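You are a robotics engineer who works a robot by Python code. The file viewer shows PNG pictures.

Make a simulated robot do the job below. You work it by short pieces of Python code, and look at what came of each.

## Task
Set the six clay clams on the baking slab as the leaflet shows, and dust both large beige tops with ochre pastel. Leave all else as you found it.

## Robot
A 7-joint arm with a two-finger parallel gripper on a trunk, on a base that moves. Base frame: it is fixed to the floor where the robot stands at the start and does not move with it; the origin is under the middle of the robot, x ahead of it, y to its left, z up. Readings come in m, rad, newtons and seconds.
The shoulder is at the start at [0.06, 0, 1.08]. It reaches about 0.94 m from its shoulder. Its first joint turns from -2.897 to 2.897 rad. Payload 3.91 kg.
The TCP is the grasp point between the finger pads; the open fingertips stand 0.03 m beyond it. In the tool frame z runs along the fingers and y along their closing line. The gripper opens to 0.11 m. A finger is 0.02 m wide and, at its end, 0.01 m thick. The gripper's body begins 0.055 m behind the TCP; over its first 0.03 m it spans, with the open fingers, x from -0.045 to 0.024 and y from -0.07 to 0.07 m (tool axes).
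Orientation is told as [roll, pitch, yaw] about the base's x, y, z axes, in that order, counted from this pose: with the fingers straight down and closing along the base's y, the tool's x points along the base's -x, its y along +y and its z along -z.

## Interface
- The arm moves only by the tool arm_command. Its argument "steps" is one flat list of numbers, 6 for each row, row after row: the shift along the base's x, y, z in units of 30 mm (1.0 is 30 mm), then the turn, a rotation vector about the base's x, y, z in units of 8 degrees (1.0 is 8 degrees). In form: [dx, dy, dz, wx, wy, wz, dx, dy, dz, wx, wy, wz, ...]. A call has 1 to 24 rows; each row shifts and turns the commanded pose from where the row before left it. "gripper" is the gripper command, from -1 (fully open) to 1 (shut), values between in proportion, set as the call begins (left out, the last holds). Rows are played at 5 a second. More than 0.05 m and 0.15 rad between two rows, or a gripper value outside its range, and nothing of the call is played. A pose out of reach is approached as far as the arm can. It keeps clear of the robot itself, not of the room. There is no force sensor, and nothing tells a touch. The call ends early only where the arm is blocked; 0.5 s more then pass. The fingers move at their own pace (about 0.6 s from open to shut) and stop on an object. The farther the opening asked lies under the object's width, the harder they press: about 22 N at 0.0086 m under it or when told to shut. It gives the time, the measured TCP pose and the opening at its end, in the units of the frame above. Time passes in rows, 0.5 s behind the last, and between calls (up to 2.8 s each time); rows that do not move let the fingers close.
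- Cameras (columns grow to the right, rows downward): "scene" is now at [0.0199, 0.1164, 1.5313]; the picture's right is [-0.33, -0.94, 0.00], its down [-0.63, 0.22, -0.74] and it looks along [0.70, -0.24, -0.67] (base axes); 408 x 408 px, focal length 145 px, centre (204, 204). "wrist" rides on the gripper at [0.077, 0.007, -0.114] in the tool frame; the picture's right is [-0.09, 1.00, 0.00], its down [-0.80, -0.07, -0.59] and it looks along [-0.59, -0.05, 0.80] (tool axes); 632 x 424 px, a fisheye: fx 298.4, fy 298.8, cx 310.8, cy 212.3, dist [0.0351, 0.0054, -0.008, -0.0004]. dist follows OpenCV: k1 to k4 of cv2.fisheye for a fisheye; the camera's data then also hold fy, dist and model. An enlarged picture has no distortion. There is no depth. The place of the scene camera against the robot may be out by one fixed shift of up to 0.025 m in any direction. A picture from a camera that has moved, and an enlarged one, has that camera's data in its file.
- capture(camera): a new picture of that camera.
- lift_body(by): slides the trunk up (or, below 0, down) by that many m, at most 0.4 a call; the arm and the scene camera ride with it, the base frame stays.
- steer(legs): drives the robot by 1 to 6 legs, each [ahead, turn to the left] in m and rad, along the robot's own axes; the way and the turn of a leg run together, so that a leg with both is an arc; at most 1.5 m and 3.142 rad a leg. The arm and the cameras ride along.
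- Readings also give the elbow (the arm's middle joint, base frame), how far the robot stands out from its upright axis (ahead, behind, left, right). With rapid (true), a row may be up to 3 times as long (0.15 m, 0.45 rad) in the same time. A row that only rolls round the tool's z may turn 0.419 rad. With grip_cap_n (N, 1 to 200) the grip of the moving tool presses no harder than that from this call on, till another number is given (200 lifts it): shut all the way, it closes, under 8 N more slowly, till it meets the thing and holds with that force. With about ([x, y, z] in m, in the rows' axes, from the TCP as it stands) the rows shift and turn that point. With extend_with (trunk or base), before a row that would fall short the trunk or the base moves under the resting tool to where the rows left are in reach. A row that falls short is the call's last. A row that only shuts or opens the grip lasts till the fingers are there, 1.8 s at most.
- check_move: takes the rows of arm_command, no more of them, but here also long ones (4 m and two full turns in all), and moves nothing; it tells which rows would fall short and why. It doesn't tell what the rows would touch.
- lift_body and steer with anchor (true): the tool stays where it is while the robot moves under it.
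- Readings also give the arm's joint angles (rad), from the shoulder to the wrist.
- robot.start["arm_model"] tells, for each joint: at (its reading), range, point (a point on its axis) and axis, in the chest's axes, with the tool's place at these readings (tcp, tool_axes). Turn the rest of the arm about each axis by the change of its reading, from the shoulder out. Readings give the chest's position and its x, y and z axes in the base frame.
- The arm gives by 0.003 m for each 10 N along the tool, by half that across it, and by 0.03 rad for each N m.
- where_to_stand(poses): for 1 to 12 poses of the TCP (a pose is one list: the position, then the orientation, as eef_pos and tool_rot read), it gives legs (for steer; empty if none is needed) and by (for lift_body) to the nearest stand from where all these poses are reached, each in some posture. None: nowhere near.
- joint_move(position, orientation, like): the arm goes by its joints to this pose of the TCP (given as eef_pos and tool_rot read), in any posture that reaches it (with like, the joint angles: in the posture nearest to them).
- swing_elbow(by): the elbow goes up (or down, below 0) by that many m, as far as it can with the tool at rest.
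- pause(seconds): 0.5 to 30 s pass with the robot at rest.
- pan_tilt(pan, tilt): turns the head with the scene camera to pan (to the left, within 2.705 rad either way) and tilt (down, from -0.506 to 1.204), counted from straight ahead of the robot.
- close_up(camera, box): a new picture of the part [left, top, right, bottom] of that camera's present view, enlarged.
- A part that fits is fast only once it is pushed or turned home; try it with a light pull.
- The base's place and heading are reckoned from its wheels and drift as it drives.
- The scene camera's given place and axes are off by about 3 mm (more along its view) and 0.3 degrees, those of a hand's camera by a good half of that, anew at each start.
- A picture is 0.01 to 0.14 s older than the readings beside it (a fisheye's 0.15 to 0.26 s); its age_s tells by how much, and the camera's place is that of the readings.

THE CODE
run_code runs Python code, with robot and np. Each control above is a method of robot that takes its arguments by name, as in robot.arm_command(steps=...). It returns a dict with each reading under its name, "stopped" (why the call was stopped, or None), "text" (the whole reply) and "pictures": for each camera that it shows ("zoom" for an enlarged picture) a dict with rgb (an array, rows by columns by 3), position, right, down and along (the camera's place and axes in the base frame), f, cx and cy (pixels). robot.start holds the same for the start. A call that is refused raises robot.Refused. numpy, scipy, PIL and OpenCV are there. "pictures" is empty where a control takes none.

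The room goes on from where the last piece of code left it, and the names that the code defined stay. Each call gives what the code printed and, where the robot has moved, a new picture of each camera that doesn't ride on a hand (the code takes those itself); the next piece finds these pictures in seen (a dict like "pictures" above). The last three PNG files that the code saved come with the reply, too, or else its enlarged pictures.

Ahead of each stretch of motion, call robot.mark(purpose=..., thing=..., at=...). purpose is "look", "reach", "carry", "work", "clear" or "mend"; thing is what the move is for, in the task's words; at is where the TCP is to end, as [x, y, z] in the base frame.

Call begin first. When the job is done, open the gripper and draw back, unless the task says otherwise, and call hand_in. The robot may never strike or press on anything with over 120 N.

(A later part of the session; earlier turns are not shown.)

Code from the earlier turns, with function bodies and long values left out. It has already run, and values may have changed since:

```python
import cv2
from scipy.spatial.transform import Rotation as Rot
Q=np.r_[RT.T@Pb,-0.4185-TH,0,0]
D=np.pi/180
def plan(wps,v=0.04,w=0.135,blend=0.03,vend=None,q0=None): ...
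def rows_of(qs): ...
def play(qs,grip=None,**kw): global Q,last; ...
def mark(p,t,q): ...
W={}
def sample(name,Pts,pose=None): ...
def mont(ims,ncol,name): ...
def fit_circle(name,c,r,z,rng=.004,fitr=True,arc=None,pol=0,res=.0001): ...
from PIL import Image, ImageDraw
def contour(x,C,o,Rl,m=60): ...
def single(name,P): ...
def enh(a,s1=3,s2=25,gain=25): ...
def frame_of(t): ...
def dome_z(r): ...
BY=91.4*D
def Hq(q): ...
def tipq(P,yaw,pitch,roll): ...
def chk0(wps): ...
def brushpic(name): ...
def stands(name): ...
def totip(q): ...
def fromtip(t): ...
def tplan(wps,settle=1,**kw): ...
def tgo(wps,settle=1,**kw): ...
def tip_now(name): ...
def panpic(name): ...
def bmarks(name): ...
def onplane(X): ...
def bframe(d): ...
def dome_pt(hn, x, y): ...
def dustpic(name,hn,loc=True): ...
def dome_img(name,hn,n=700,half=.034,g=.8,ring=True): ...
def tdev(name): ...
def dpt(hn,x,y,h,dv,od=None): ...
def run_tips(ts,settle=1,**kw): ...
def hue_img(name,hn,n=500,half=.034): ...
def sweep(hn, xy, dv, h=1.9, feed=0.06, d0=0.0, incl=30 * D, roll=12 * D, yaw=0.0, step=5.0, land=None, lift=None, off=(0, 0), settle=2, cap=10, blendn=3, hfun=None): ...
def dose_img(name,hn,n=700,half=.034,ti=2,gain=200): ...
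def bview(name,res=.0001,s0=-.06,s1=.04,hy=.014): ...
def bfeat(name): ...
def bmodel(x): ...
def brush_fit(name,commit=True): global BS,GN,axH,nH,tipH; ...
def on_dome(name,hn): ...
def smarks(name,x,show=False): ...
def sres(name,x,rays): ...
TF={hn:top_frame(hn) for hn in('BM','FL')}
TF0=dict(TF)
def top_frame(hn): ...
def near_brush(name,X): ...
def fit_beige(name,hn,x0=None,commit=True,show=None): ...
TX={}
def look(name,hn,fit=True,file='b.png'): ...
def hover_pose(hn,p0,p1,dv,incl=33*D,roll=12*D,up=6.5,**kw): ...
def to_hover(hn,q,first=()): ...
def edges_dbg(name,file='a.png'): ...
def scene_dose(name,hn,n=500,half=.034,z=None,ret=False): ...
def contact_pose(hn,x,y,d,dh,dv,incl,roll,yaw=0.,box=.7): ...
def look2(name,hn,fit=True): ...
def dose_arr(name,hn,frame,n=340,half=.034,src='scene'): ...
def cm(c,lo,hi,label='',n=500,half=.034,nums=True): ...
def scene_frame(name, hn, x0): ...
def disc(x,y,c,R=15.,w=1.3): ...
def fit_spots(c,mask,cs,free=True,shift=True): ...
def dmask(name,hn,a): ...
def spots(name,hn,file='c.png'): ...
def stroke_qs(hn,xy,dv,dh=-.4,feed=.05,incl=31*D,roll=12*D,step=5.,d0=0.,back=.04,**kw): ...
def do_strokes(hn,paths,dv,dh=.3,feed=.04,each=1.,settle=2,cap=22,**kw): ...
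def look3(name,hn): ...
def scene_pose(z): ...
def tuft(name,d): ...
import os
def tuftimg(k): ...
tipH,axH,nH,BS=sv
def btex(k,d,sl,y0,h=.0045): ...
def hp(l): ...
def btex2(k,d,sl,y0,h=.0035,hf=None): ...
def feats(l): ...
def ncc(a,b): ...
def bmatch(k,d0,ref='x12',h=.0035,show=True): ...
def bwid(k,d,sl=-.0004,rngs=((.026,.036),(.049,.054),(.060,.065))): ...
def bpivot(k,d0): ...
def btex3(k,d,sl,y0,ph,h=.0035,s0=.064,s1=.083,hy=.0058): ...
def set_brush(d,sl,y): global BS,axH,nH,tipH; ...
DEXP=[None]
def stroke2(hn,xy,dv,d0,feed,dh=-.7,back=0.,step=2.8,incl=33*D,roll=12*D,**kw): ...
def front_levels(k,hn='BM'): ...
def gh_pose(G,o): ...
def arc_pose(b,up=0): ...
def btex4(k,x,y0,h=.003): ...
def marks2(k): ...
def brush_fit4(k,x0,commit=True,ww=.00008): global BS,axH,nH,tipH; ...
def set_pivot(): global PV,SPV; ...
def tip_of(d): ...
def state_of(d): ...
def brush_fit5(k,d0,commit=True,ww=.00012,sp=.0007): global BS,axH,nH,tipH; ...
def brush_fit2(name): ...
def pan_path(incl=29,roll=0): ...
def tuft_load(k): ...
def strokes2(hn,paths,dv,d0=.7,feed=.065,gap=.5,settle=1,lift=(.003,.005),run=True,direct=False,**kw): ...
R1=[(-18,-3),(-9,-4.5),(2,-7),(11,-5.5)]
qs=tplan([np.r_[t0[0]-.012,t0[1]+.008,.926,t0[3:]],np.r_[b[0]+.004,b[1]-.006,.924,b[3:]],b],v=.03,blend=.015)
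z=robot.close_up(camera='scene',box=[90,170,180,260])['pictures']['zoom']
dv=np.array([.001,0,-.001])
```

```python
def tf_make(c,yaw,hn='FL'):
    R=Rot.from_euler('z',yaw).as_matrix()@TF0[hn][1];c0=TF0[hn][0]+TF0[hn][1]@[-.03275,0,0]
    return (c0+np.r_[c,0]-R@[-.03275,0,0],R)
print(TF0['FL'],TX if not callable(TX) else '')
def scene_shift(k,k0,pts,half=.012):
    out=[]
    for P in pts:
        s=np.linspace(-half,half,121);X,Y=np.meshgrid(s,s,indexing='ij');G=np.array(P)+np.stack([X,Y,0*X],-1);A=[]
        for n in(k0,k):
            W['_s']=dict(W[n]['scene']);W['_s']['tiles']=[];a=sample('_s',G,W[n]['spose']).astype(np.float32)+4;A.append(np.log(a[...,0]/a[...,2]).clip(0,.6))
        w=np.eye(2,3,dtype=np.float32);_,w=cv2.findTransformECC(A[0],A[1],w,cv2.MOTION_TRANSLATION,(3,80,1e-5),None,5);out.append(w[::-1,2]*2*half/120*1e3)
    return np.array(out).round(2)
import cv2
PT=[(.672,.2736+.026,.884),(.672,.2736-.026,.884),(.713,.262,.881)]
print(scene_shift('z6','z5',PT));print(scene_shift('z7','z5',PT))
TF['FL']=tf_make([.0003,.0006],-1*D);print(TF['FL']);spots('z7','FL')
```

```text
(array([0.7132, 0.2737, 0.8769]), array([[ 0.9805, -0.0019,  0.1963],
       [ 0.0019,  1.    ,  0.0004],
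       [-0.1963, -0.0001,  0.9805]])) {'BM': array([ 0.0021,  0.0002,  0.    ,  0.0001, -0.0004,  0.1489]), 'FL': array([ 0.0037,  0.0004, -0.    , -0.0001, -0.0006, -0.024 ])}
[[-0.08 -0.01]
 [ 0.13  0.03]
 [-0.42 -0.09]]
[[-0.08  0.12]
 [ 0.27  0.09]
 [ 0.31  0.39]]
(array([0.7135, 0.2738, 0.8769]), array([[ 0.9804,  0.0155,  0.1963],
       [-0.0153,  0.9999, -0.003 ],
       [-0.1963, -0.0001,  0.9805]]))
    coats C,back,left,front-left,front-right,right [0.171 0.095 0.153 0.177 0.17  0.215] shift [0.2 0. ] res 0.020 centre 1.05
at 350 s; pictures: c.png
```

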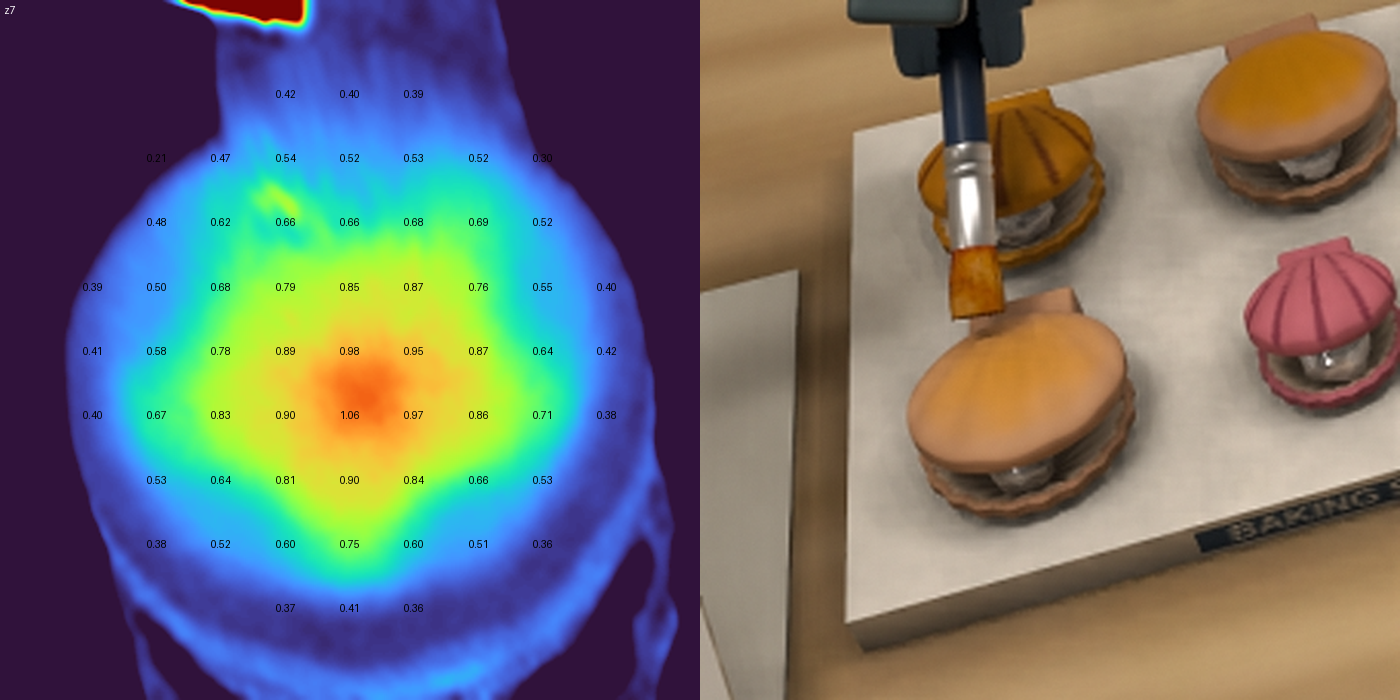

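```python
def look4(name,hn='FL'):
    look(name,hn,fit=False)
    try: fit_beige(name,hn,commit=False)
    except Exception as e: print('fit',e)
    try: print('    scene shift',scene_shift(name,'z5',PT).tolist())
    except Exception as e: print('shift',e)
    r=spots(name,hn);tuft_load(name);os.remove('a.png');os.remove('b.png');return r
R2=[(-18,-2),(-9,-3.5),(2,-6),(14,-3)];L2=[(-18,2.5),(-9,4),(2,7),(14,4)]
strokes2('FL',[R2],dv,d0=.4,feed=.055,back=-.03,lift=(.004,.005))
look4('z8')
```

```text
rows 21 expect pivot 24.3
t 353.9 cmd [0.7665 0.2589 0.9637] [  0.  -12.3  12. ] | meas-cmd mm [ 0.2 -1.1 -0.4] rot mrad [1.5 0.4 1.3] grip 0.0107 stopped None
   joints [-0.37, 0.672, 0.026, 1.595, 0.175, 0.604, 0.237] elbow [0.4547 0.1005 1.3524] chest z 1.0805
z8 dev [-1.32  1.21 -2.55  1.82 -0.28  6.46] read [ 0.4  0.7 -0.5  1.5  0.6  4.3] sd [0.24 0.23 0.16] res mm 0.028 {'edge': 56}
z8 pivot 24.96 slide -0.91 up 10.36 y 1.42 ref x8 corr 0.86 res [-1.1  0.4 -4.   0.4  0.6] tip [-77.4   1.6 -47.9]
    tip on dome [14.6 -2.6] z 19.2 h 5.7
    tip dev mm [-1.4  0.9 -2.5]
fit unsupported operand type(s) for -: 'list' and 'float'
    scene shift [[-0.3799999952316284, 0.1599999964237213], [0.2199999988079071, 0.15000000596046448], [-0.47999998927116394, 0.05000000074505806]]
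    coats C,back,left,front-left,front-right,right [0.715 0.174 0.156 0.24  0.182 0.811] shift [ 0.4 -0. ] res 0.042 centre 2.02
    tuft G/R 0.674 B/R 0.267
at 354 s; pictures: scene, c.png
```

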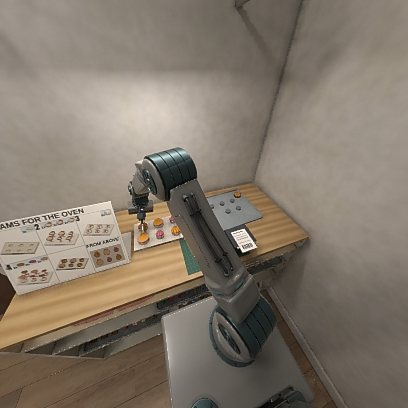

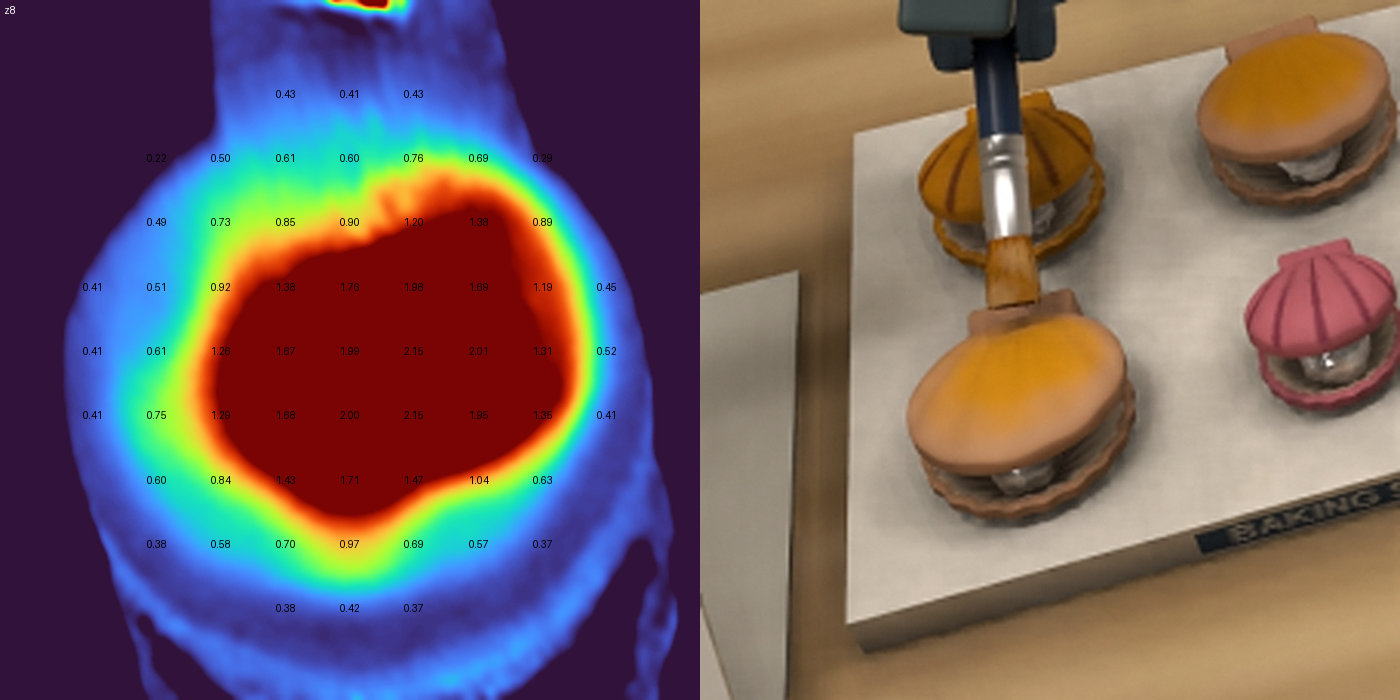

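```python
def to_pan(incl=27,roll=0,zc=.8705):
    o=np.array([BY,(45-incl)*D-BS[0],roll*D]);t0=totip(Q)
    wp=[np.r_[t0[0]+.004,t0[1]-.012,.928,t0[3:]],np.r_[.74,.10,.95,18*D,t0[4],9*D],np.r_[.85,-.33,.925,86*D,o[1],o[2]],np.r_[.866,-.382,.895,o],np.r_[.866,-.382,.877,o]]
    ts=plan(wp,q0=t0,v=.04,w=.13,blend=.03)[:-1]+[np.r_[.866,v,z,o] for v,z in[(-.382,zc+.0065),(-.381,zc+.002),(-.378,zc+.0005),(-.374,zc),(-.371,zc+.005),(-.366,zc+.018)]]
    return [fromtip(t) for t in ts]
qs=to_pan()
for q in qs:
    H=Hq(q);print(q[:3].round(3),(q[3:]/D).round(0),'tip',totip(q)[:3].round(4),'maxu %.3f'%max((q[:3]+H@np.array(p))[0] for p in[tipH-.17*axH,(0,.072,.1),(.045,-.072,.1),(0,-.06,.25),(.06,0,.25),(.045,-.045,.3)]))
print(len(qs),max(np.linalg.norm(a[:3]-b[:3]) for a,b in zip(qs[:-1],qs[1:])))
q2=qs if len(qs)<=25 else [qs[int(round(i))] for i in np.linspace(0,len(qs)-1,25)]
print(robot.check_move(steps=[float(x) for row in rows_of(q2) for x in row])['text'][:500])
```

```text
[0.766 0.259 0.964] [  0. -12.  12.] tip [0.7008 0.2705 0.9018] maxu 0.845
[0.769 0.251 0.981] [  0. -12.  12.] tip [0.7035 0.2621 0.9186] maxu 0.847
[0.778 0.221 0.994] [  3. -12.  11.] tip [0.7115 0.2284 0.9322] maxu 0.856
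[0.786 0.19  0.999] [  8. -12.  11.] tip [0.7197 0.1917 0.9373] maxu 0.864
[0.794 0.159 1.005] [ 12. -12.  10.] tip [0.7278 0.1549 0.9424] maxu 0.871
[0.802 0.127 1.01 ] [ 16. -12.   9.] tip [0.736  0.1181 0.9473] maxu 0.877
[0.809 0.097 1.011] [ 21. -12.   9.] tip [0.7448 0.0812 0.9487] maxu 0.882
[0.817 0.067 1.009] [ 27. -12.   8.] tip [0.7542 0.0445 0.9468] maxu 0.887
[0.824 0.037 1.006] [ 33. -11.   7.] tip [0.7636 0.0077 0.9446] maxu 0.891
[0.83  0.007 1.003] [ 38. -11.   6.] tip [ 0.773  -0.0291  0.9425] maxu 0.903
[ 0.835 -0.023  1.001] [ 44. -10.   6.] tip [ 0.7824 -0.0658  0.9404] maxu 0.912
[ 0.84  -0.054  0.998] [ 50. -10.   5.] tip [ 0.7918 -0.1026  0.9382] maxu 0.919
[ 0.844 -0.085  0.996] [56. -9.  4.] tip [ 0.8012 -0.1393  0.9361] maxu 0.925
[ 0.847 -0.117  0.993] [62. -9.  3.] tip [ 0.8106 -0.1761  0.9339] maxu 0.930
[ 0.85 -0.15  0.99] [67. -8.  2.] tip [ 0.82   -0.2128  0.9318] maxu 0.932
[ 0.852 -0.183  0.988] [73. -8.  2.] tip [ 0.8294 -0.2496  0.9297] maxu 0.933
[ 0.854 -0.218  0.985] [79. -8.  1.] tip [ 0.8388 -0.2863  0.9275] maxu 0.933
[ 0.857 -0.252  0.981] [85. -7.  0.] tip [ 0.8484 -0.3228  0.9235] maxu 0.932
[ 0.861 -0.286  0.967] [89. -7.  0.] tip [ 0.8582 -0.3567  0.9096] maxu 0.934
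[ 0.866 -0.309  0.949] [91. -7.  0.] tip [ 0.8653 -0.3799  0.8917] maxu 0.937
[ 0.866 -0.311  0.934] [91. -7.  0.] tip [ 0.866 -0.382  0.877] maxu 0.937
[ 0.866 -0.31   0.929] [91. -7.  0.] tip [ 0.866  -0.381   0.8725] maxu 0.937
[ 0.866 -0.307  0.928] [91. -7.  0.] tip [ 0.866 -0.378  0.871] maxu 0.937
[ 0.866 -0.303  0.927] [91. -7.  0.] tip [ 0.866  -0.374   0.8705] maxu 0.937
[ 0.866 -0.3    0.932] [91. -7.  0.] tip [ 0.866  -0.371   0.8755] maxu 0.937
[ 0.866 -0.295  0.945] [91. -7.  0.] tip [ 0.866  -0.366   0.8885] maxu 0.937
26 0.036397967654156003
would fall short: row 18, 19, 20, 21, 22, 23, 24 (row 18: the arm is stretched; short by 0.018 m and 0.017 rad; the last pose is in reach with the trunk moved by 0.05 m; with extend_with the robot looks for a place from which the rows are in reach)
at 354 s; pictures: scene
```

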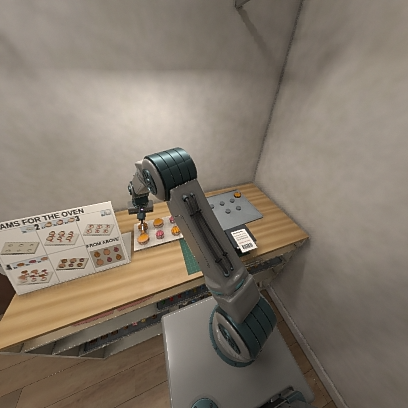

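```python
def chkq(qs):
    q2=qs if len(qs)<=25 else [qs[int(round(i))] for i in np.linspace(0,len(qs)-1,25)]
    r=robot.check_move(steps=[float(x) for row in rows_of(q2) for x in row])['text'];print(r[:300]);return r.startswith('every')
for ro in(-6,-9,-12): print(ro,end=' ');chkq(to_pan(roll=ro,zc=.871))
qs=to_pan(roll=-10,zc=.871)
if chkq(qs):
    mark('work','ochre pastel',qs[-3]);play(qs,grip_cap_n=22)
    brushpic('z9');brush_fit5('z9',27);tuft_load('z9')
    f=fit_circle('z9',[.867,-.379],.023,.8655,arc=(130,400));print(f['c'],f['r'])
    mont([Image.fromarray(W['z9']['rgb']).resize((1043,700),Image.LANCZOS).crop((170,0,870,700)),Image.fromarray(W['z9']['tiles'][0]['rgb']).resize((700,700),Image.LANCZOS)],2,'a.png')
```

```text
-6 every row is in reach
-9 every row is in reach
-12 every row is in reach
every row is in reach
t 359.7 cmd [ 0.8575 -0.2951  0.9455] [ 91.4  -7.  -10. ] | meas-cmd mm [-0.3 -0.3 -1. ] rot mrad [ 0.5  4.5 -1.7] grip 0.0107 stopped None
   joints [0.628, 1.1, 0.37, 0.84, -0.154, 1.138, -1.993] elbow [ 0.5039 -0.1975  1.2197] chest z 1.0805
z9 pivot 26.18 slide -0.77 up 10.14 y 1.07 ref x8 corr 0.78 res [-1.   0.6 17.2  0.3 -0.4] tip [-77.9   1.3 -46.3]
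    tuft G/R 0.449 B/R 0.018
[ 0.8681 -0.3755] 0.023871768100141577
at 360 s; pictures: scene, a.png
```

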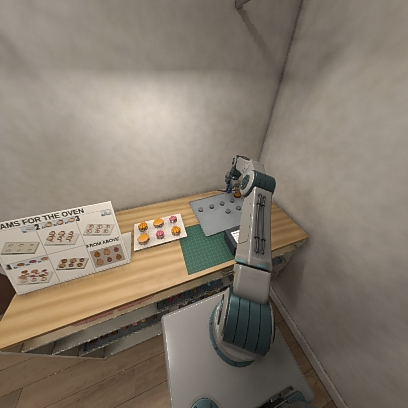

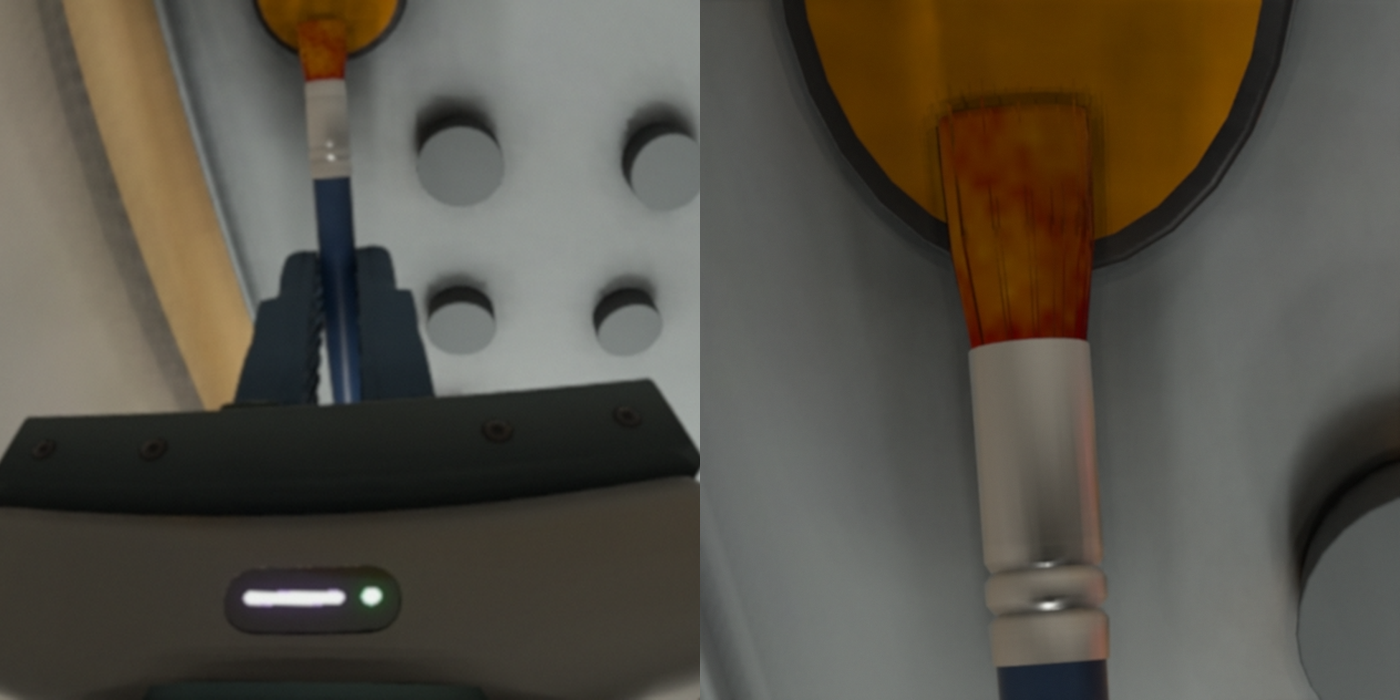

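```python
L2=[(-18,1.5),(-9,3),(2,7.5),(14,5)]
st=stroke2('FL',L2,dv,.4,.055);hv=st[0].copy();hv[0]-=.003;hv[2]+=.005
t0=totip(Q);b=totip(hv)
wp=[np.r_[.85,-.32,.93,86*D,t0[4],t0[5]],np.r_[.715,.10,.952,18*D,b[4],9*D],np.r_[b[0]+.004,b[1]-.014,.93,b[3:]],b]
qs=tplan(wp,v=.04,w=.13,blend=.03)
for q in qs:
    H=Hq(q);print(q[:3].round(3),(q[3:]/D).round(0),'tip',totip(q)[:3].round(4),'maxv %.3f'%max((q[:3]+H@np.array(p))[1] for p in[(.045,.072,.055),(-.024,.072,.055)]))
if chkq(qs):
    mark('carry','brush',hv);play(qs,grip_cap_n=22);DEXP[0]=26.2;look3('zA','FL');tuft_load('zA');print(TF['FL'])
```

```text
[ 0.858 -0.295  0.945] [ 91.  -7. -10.] tip [ 0.8661 -0.3667  0.8905] maxv -0.257
[ 0.855 -0.28   0.958] [ 90.  -7. -10.] tip [ 0.8611 -0.3521  0.9028] maxv -0.240
[ 0.849 -0.249  0.98 ] [ 86.  -7. -10.] tip [ 0.8505 -0.3211  0.9246] maxv -0.204
[ 0.845 -0.213  0.988] [80. -8. -8.] tip [ 0.8386 -0.2844  0.9319] maxv -0.162
[ 0.842 -0.178  0.991] [74. -8. -7.] tip [ 0.8265 -0.2469  0.9338] maxv -0.120
[ 0.838 -0.144  0.994] [68. -9. -5.] tip [ 0.8144 -0.2094  0.9358] maxv -0.081
[ 0.834 -0.11   0.996] [ 62. -10.  -3.] tip [ 0.8024 -0.1719  0.9378] maxv -0.043
[ 0.829 -0.078  0.999] [ 56. -10.  -2.] tip [ 0.7903 -0.1343  0.9397] maxv -0.008
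[ 0.823 -0.046  1.002] [ 50. -11.   0.] tip [ 0.7783 -0.0968  0.9417] maxv 0.026
[ 0.816 -0.015  1.005] [ 44. -12.   2.] tip [ 0.7662 -0.0593  0.9437] maxv 0.058
[0.809 0.015 1.007] [ 38. -12.   3.] tip [ 0.7541 -0.0218  0.9456] maxv 0.089
[0.801 0.045 1.01 ] [ 32. -13.   5.] tip [0.7421 0.0158 0.9476] maxv 0.118
[0.791 0.075 1.013] [ 26. -14.   7.] tip [0.73   0.0533 0.9496] maxv 0.146
[0.781 0.105 1.014] [ 20. -14.   8.] tip [0.7179 0.0908 0.9509] maxv 0.173
[0.77  0.136 1.012] [ 15. -15.  10.] tip [0.7058 0.1283 0.9482] maxv 0.203
[0.758 0.168 1.007] [ 11. -15.  10.] tip [0.6938 0.1655 0.9431] maxv 0.233
[0.746 0.2   1.001] [  7. -15.  11.] tip [0.6817 0.2027 0.9381] maxv 0.263
[0.734 0.232 0.996] [  2. -15.  12.] tip [0.6696 0.2399 0.9329] maxv 0.293
[0.725 0.257 0.985] [  0. -15.  12.] tip [0.6609 0.2675 0.9215] maxv 0.316
[0.722 0.265 0.972] [  0. -15.  12.] tip [0.6584 0.2762 0.9086] maxv 0.324
[0.722 0.265 0.972] [  0. -15.  12.] tip [0.6584 0.2762 0.9086] maxv 0.324
every row is in reach
t 364.0 cmd [0.7224 0.2654 0.9718] [  0.  -14.6  12. ] | meas-cmd mm [ 1.4  0.2 -0.1] rot mrad [ 4.4 -1.5  5.2] grip 0.0107 stopped None
   joints [-0.407, 0.565, 0.04, 1.772, 0.145, 0.49, 0.291] elbow [0.425  0.0945 1.3789] chest z 1.0806
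zA dev [ 1.43  1.23  0.74  4.6  -1.15  8.52] read [ 1.1  2.2  0.1  4.9 -0.1  7.9] sd [0.17 0.25 0.21] res mm 0.023 {'edge': 58}
zA pivot 25.96 slide -0.73 up 9.81 y 1.11 ref x8 corr 0.87 res [-0.4  0.5  0.4  0.  -0.5] tip [-77.7   1.3 -47. ]
    tip on dome [-26.    2.8] z 20.7 h 12.6
    tip dev mm [1.4 1.  0.7]
Traceback (most recent call last):
  File "code204", line 9, in <module>
    mark('carry','brush',hv);play(qs,grip_cap_n=22);DEXP[0]=26.2;look3('zA','FL');tuft_load('zA');print(TF['FL'])
                                                                 ~~~~~^^^^^^^^^^^
  File "code164", line 23, in look3
    look(name,hn,fit=False);fit_beige(name,hn);return spots(name,hn)
                            ~~~~~~~~~^^^^^^^^^
  File "code93", line 19, in plate_pts
    q,ax=plate_line(e,PHW[k],PB,PT,RHO)
         ~~~~~~~~~~^^^^^^^^^^^^^^^^^^^^
  File "code91", line 4, in plate_line
    sx={'b':1,'f':-1};sy={'l':1,'r':-1};zz={'t':t-rho,'u':rho}
                                                ~^~~~
TypeError: unsupported operand type(s) for -: 'list' and 'float'
at 364 s; pictures: scene, b.png, a.png
```

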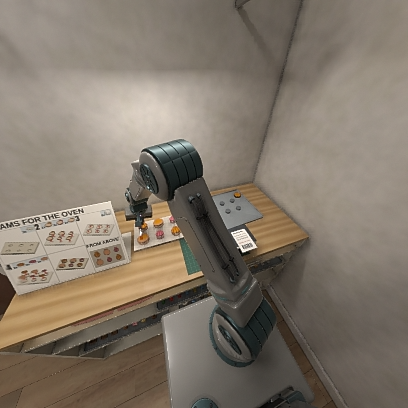

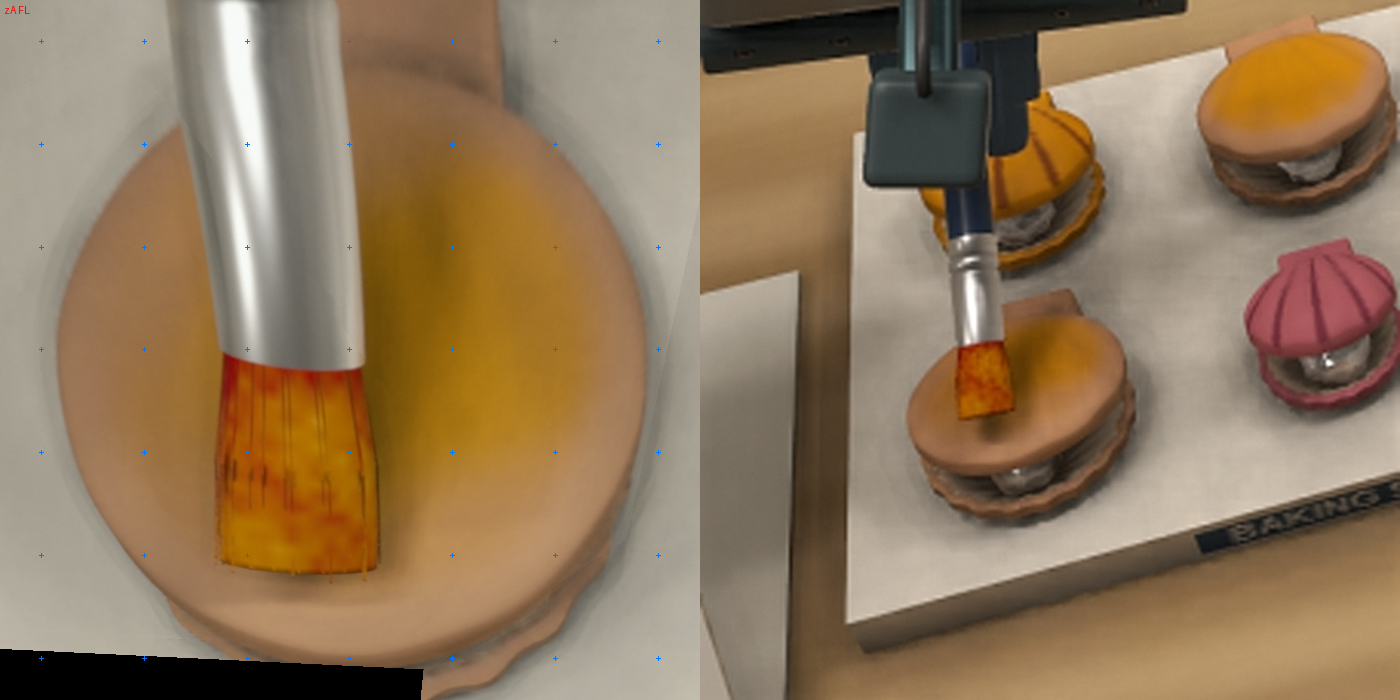

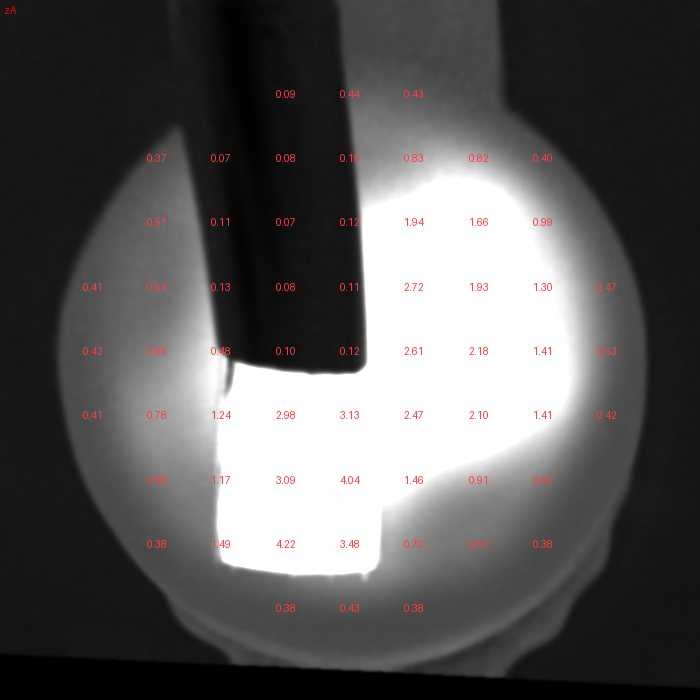

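```python
import linecache,re,types
src={k:''.join(v[2]) for k,v in linecache.cache.items() if k.startswith('code') and len(v)>2}
print(len(src))
for k,s in src.items():
    for l in s.split('\n'):
        if re.search(r'(^|[;, ])PT\s*(,\w+)*=',l) or re.search(r'PB,PT.*=',l): print(k,l[:200])
mine={'R1','L1','R2','L2','M','M2','REF','hist','names','ks','ims','E0','OR','bd','LE','PV','TU','BH','sv','FRONT','feats','ncc','hp','tuft','w','h','z','f','r','b','e','H','t0','wp','wps','h2','st','hv','qs','src','q2','P','G','a','n','s','y','t','x','k','d','i','im','ro'}
import dis
for nm,fn in list(globals().items()):
    if isinstance(fn,types.FunctionType) and fn.__code__.co_filename.startswith('code') and int(fn.__code__.co_filename[4:])<175:
        def gl(c): return {i.argval for i in dis.get_instructions(c) if i.opname=='LOAD_GLOBAL'}|set().union(*[gl(x) for x in c.co_consts if isinstance(x,types.CodeType)])
        u=gl(fn.__code__)&mine
        if u: print(nm,fn.__code__.co_filename,u)
```

```text
206
code93 ALPHA={'P':20.0*D,'O':15.3*D,'B':12.8*D};PB=.00495;PT=.00585;RHO=.0009;PHW={k:HW[k]-.00025 for k in HW};TABL=.0104
code200 PT=[(.672,.2736+.026,.884),(.672,.2736-.026,.884),(.713,.262,.881)]
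code205         if re.search(r'(^|[;, ])PT\s*(,\w+)*=',l) or re.search(r'PB,PT.*=',l): print(k,l[:200])
O code7 {'R2'}
onx code13 {'R2'}
check code48 {'f'}
reach_bottom code66 {'f'}
grip_bottom code67 {'f'}
ball_rest code87 {'e'}
at 364 s; pictures: none, as the robot has not moved
```

```python
PTS=PT;PT=.00585
for k,s in src.items():
    for l in s.split('\n'):
        if re.search(r'(^|[;, ])R2\s*=',l): print(k,l[:200])
def look4(name,hn='FL'):
    look(name,hn,fit=False)
    try: fit_beige(name,hn,commit=False)
    except Exception as e: print('fit',e)
    try: print('    scene shift',np.round(scene_shift(name,'z5',PTS).astype(float),2).tolist())
    except Exception as e: print('shift',e)
    r=spots(name,hn);tuft_load(name);os.remove('a.png');os.remove('b.png');return r
fit_beige('zA','FL',commit=False);print(TF['FL'])
```

```text
code178     b=BH[ref];R1,R2=feats(btex2(ref,b[0][0],b[0][1],b[1][1],h))
code201 R2=[(-18,-2),(-9,-3.5),(2,-6),(14,-3)];L2=[(-18,2.5),(-9,4),(2,7),(14,4)]
    FL centre moved mm [ 0.2  0.6 -0. ] roll/pitch/yaw [-0.  -0.1 -1.1] n 61 res 0.08
(array([0.7135, 0.2738, 0.8769]), array([[ 0.9804,  0.0155,  0.1963],
       [-0.0153,  0.9999, -0.003 ],
       [-0.1963, -0.0001,  0.9805]]))
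at 364 s; pictures: none, as the robot has not moved
```

```python
RS2=R2
import ast
for k in('code7',):
    for nd in ast.parse(src[k]).body:
        if isinstance(nd,ast.FunctionDef) and nd.name=='R2': exec(ast.get_source_segment(src[k],nd))
dv=np.array([.0007,.0006,-.0008])
strokes2('FL',[[(-18,.5),(-9,2.5),(2,7),(14,5)]],dv,d0=.4,feed=.055,back=-.02,lift=(.004,.005),direct=True)
look4('zB')
```

```text
rows 17 expect pivot 28.2
t 367.5 cmd [0.7655 0.2682 0.9632] [  0.  -16.2  12. ] | meas-cmd mm [ 0.6 -2.2 -0.2] rot mrad [ 0.5 -1.2  7.2] grip 0.0108 stopped None
   joints [-0.393, 0.654, 0.03, 1.639, 0.133, 0.51, 0.274] elbow [0.4496 0.1029 1.361 ] chest z 1.0805
zB dev [-1.4   0.38 -1.8   0.35 -1.09 11.18] read [ 0.9  0.  -0.  -0.5 -0.8  9.8] sd [0.26 0.23 0.19] res mm 0.031 {'edge': 52}
zB pivot 28.82 slide -0.64 up 10.39 y 0.98 ref x8 corr 0.87 res [-2.   0.8 -4.3  0.4  0.7] tip [-78.8   1.2 -42.2]
    tip on dome [14.8  3.8] z 19.9 h 6.6
    tip dev mm [-1.4 -0.3 -1.9]
    FL centre moved mm [ 0.4  0.8 -0. ] roll/pitch/yaw [-0.  -0.  -1.8] n 45 res 0.09
    scene shift [[-0.29, 0.24], [0.36, 0.09], [0.22, 0.5]]
    coats C,back,left,front-left,front-right,right [0.207 0.854 0.146 0.898 0.812 0.663] shift [ 2.  -0.1] res 0.078 centre 2.32
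    tuft G/R 0.515 B/R 0.015
at 368 s; pictures: scene, c.png
```

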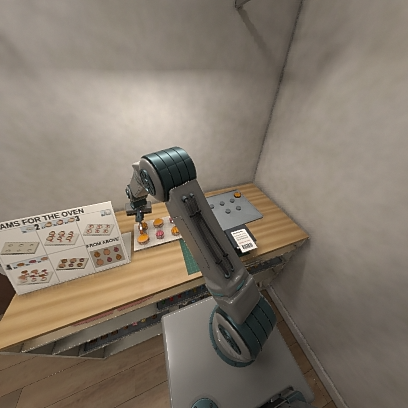

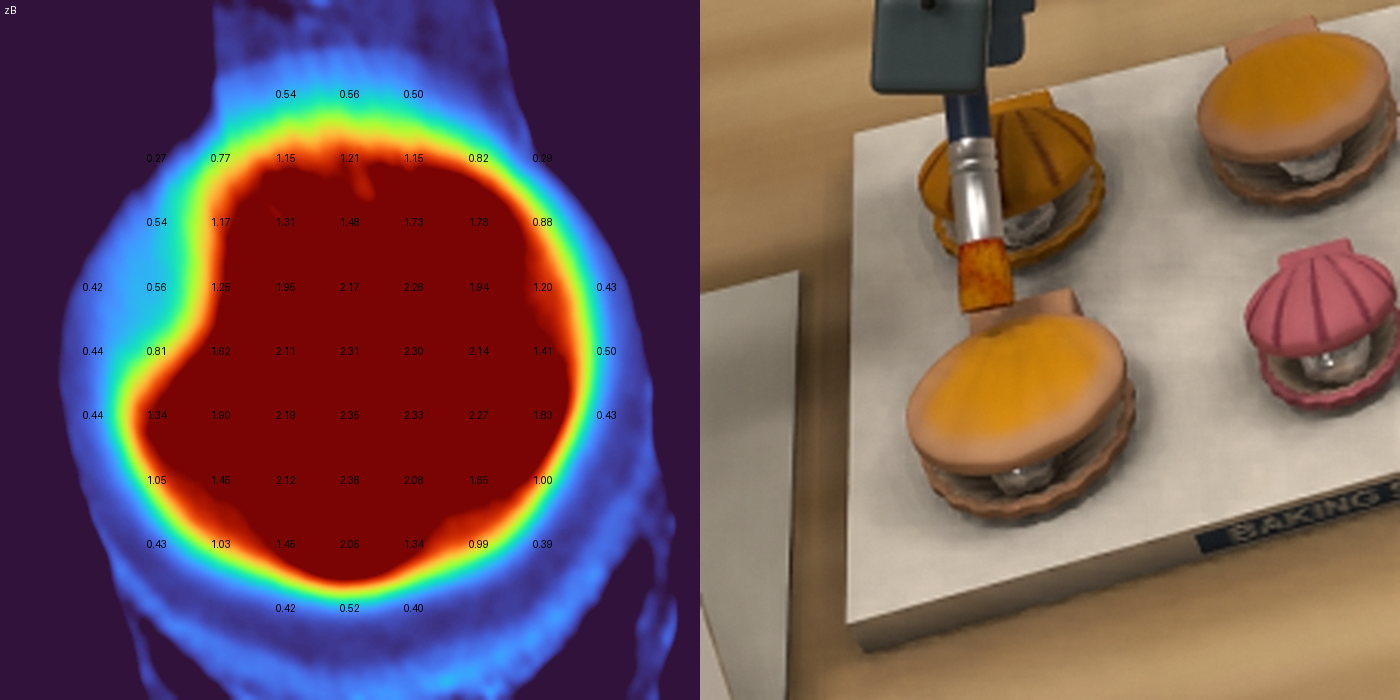

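```python
TF['FL']=tf_make([.0003,.0008],-1.6*D)
strokes2('FL',[[(-9,8),(2,9.5),(14,8.5)]],dv,d0=.2,feed=.075,back=0.,step=2.4,lift=(.004,.005))
look4('zC')
```

```text
rows 18 expect pivot 30.8
t 371.3 cmd [0.7647 0.2728 0.9615] [  0.  -18.8  12. ] | meas-cmd mm [ 0.4  0.4 -1.7] rot mrad [-1.4 -0.5  5.5] grip 0.0109 stopped None
   joints [-0.421, 0.649, 0.012, 1.667, 0.119, 0.445, 0.295] elbow [0.4413 0.1088 1.3592] chest z 1.0805
zC dev [-0.4   1.3  -1.72  0.38 -1.06  9.05] read [ 0.4  1.6 -0.4 -1.3 -0.3  8. ] sd [0.27 0.21 0.2 ] res mm 0.037 {'edge': 53}
zC pivot 30.94 slide -0.45 up 10.46 y -0.02 ref x8 corr 0.93 res [-1.7  0.8 -4.3  0.3 -0. ] tip [-79.5   0.2 -39. ]
    tip on dome [16.4  7.9] z 18.3 h 6.1
    tip dev mm [-0.4  0.8 -1.8]
    FL centre moved mm [ 0.5  0.9 -0. ] roll/pitch/yaw [-0.  -0.  -1.8] n 49 res 0.05
    scene shift [[-0.49, 0.16], [0.29, 0.04], [0.28, 0.41]]
    coats C,back,left,front-left,front-right,right [0.624 0.738 0.246 0.792 0.597 0.774] shift [ 0.1 -0.3] res 0.072 centre 2.37
    tuft G/R 0.544 B/R 0.019
at 371 s; pictures: scene, c.png
```

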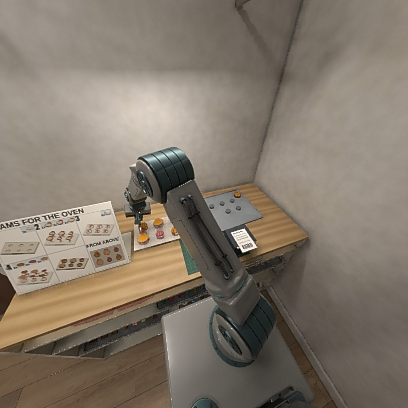

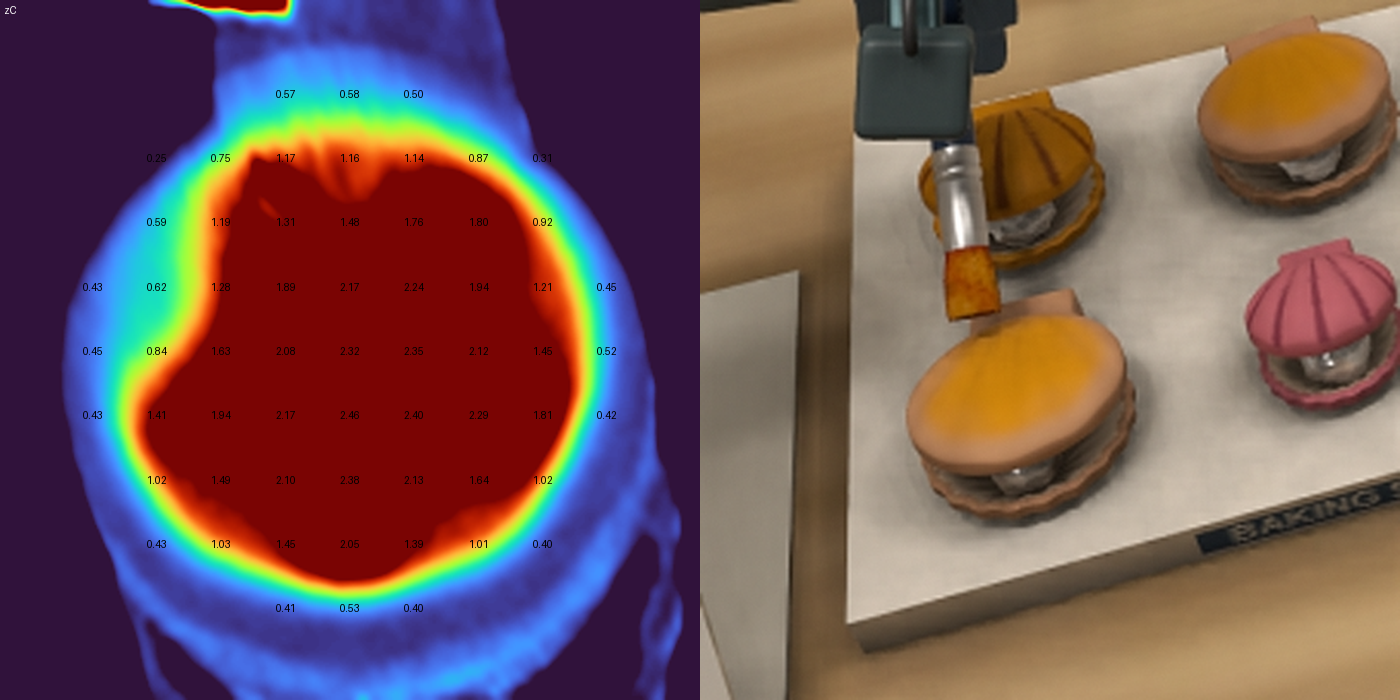

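```python
strokes2('FL',[[(-9,8),(2,9.5),(14,8.5)]],dv,d0=.6,feed=.08,back=0.,step=2.4,lift=(.004,.006))
look4('zD')
```

```text
rows 18 expect pivot 33.4
t 375.2 cmd [0.7638 0.2746 0.9621] [  0.  -21.4  12. ] | meas-cmd mm [ 1.9 -0.  -1.2] rot mrad [ 3.3 -4.5  4.3] grip 0.0108 stopped None
   joints [-0.438, 0.637, 0.0, 1.703, 0.106, 0.372, 0.305] elbow [0.4391 0.1075 1.3612] chest z 1.0805
zD dev [ 0.23  1.13 -0.85  4.25 -5.02  8.8 ] read [ 0.9  1.6 -1.   2.7 -4.2  8.2] sd [0.3  0.22 0.22] res mm 0.040 {'edge': 49}
zD pivot 32.85 slide -0.26 up 10.21 y -0.05 ref x12 corr 0.97 res [-0.7  1.3  0.8  0.3 -0.4] tip [-79.9   0.2 -36.4]
    tip on dome [17.8  9.2] z 19.3 h 7.9
    tip dev mm [ 0.5  0.9 -1.1]
    FL centre moved mm [0.5 1.1 0. ] roll/pitch/yaw [ 0.  -0.  -2.3] n 46 res 0.04
    scene shift [[-0.32, 0.37], [0.17, 0.07], [0.08, 0.33]]
    coats C,back,left,front-left,front-right,right [1.034 0.782 0.874 0.61  0.368 0.671] shift [-1.1 -1.3] res 0.108 centre 2.40
    tuft G/R 0.547 B/R 0.019
at 375 s; pictures: scene, c.png
```

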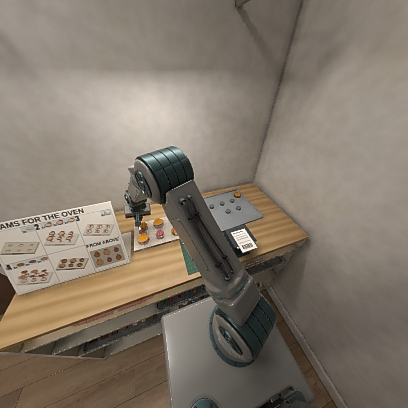

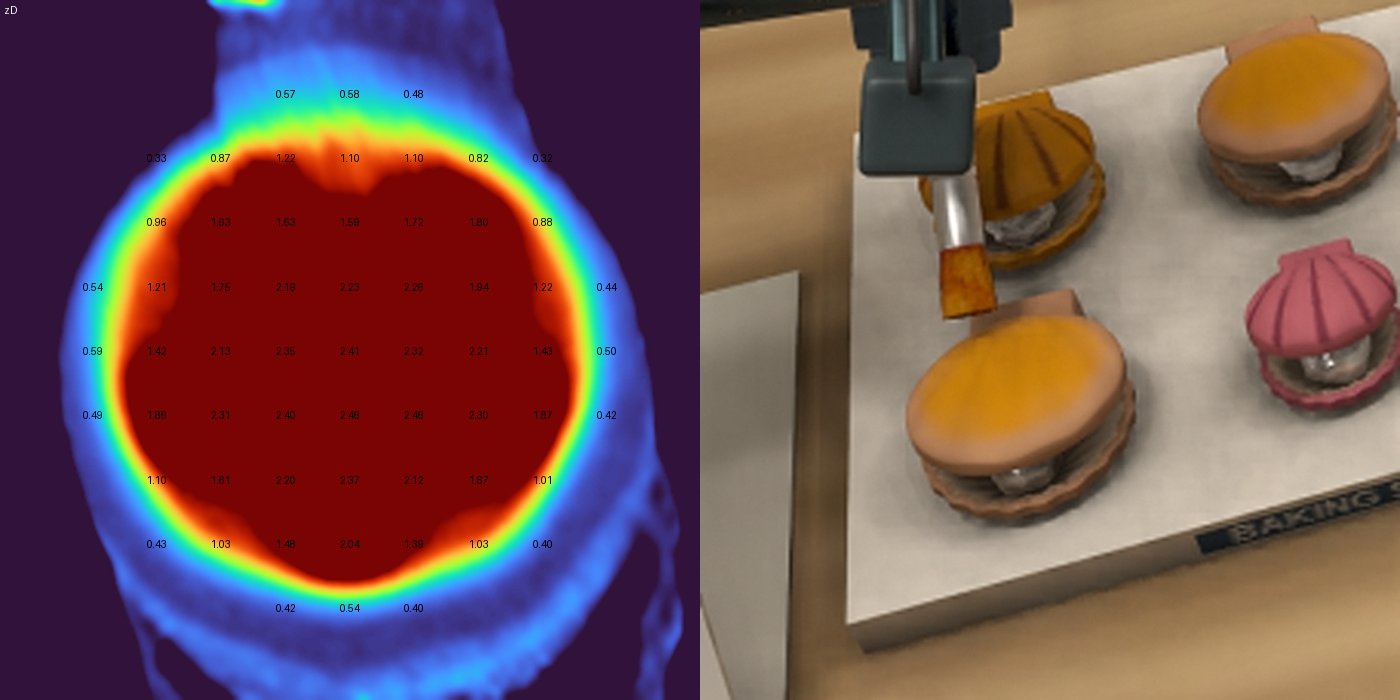

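```python
z=robot.close_up(camera='scene',box=[0,195,135,310])['pictures']['zoom'];Image.fromarray(z['rgb']).resize((1215,1035),Image.LANCZOS).save('a.png')
ims=[]
for b in([78,232,134,288],[42,245,98,301],[0,255,56,311],[72,200,128,256]):
    z=robot.close_up(camera='scene',box=b)['pictures']['zoom'];ims.append(Image.fromarray(z['rgb']).resize((700,700),Image.LANCZOS))
mont(ims,2,'b.png')
```

```text
at 375 s; pictures: a.png, b.png
```

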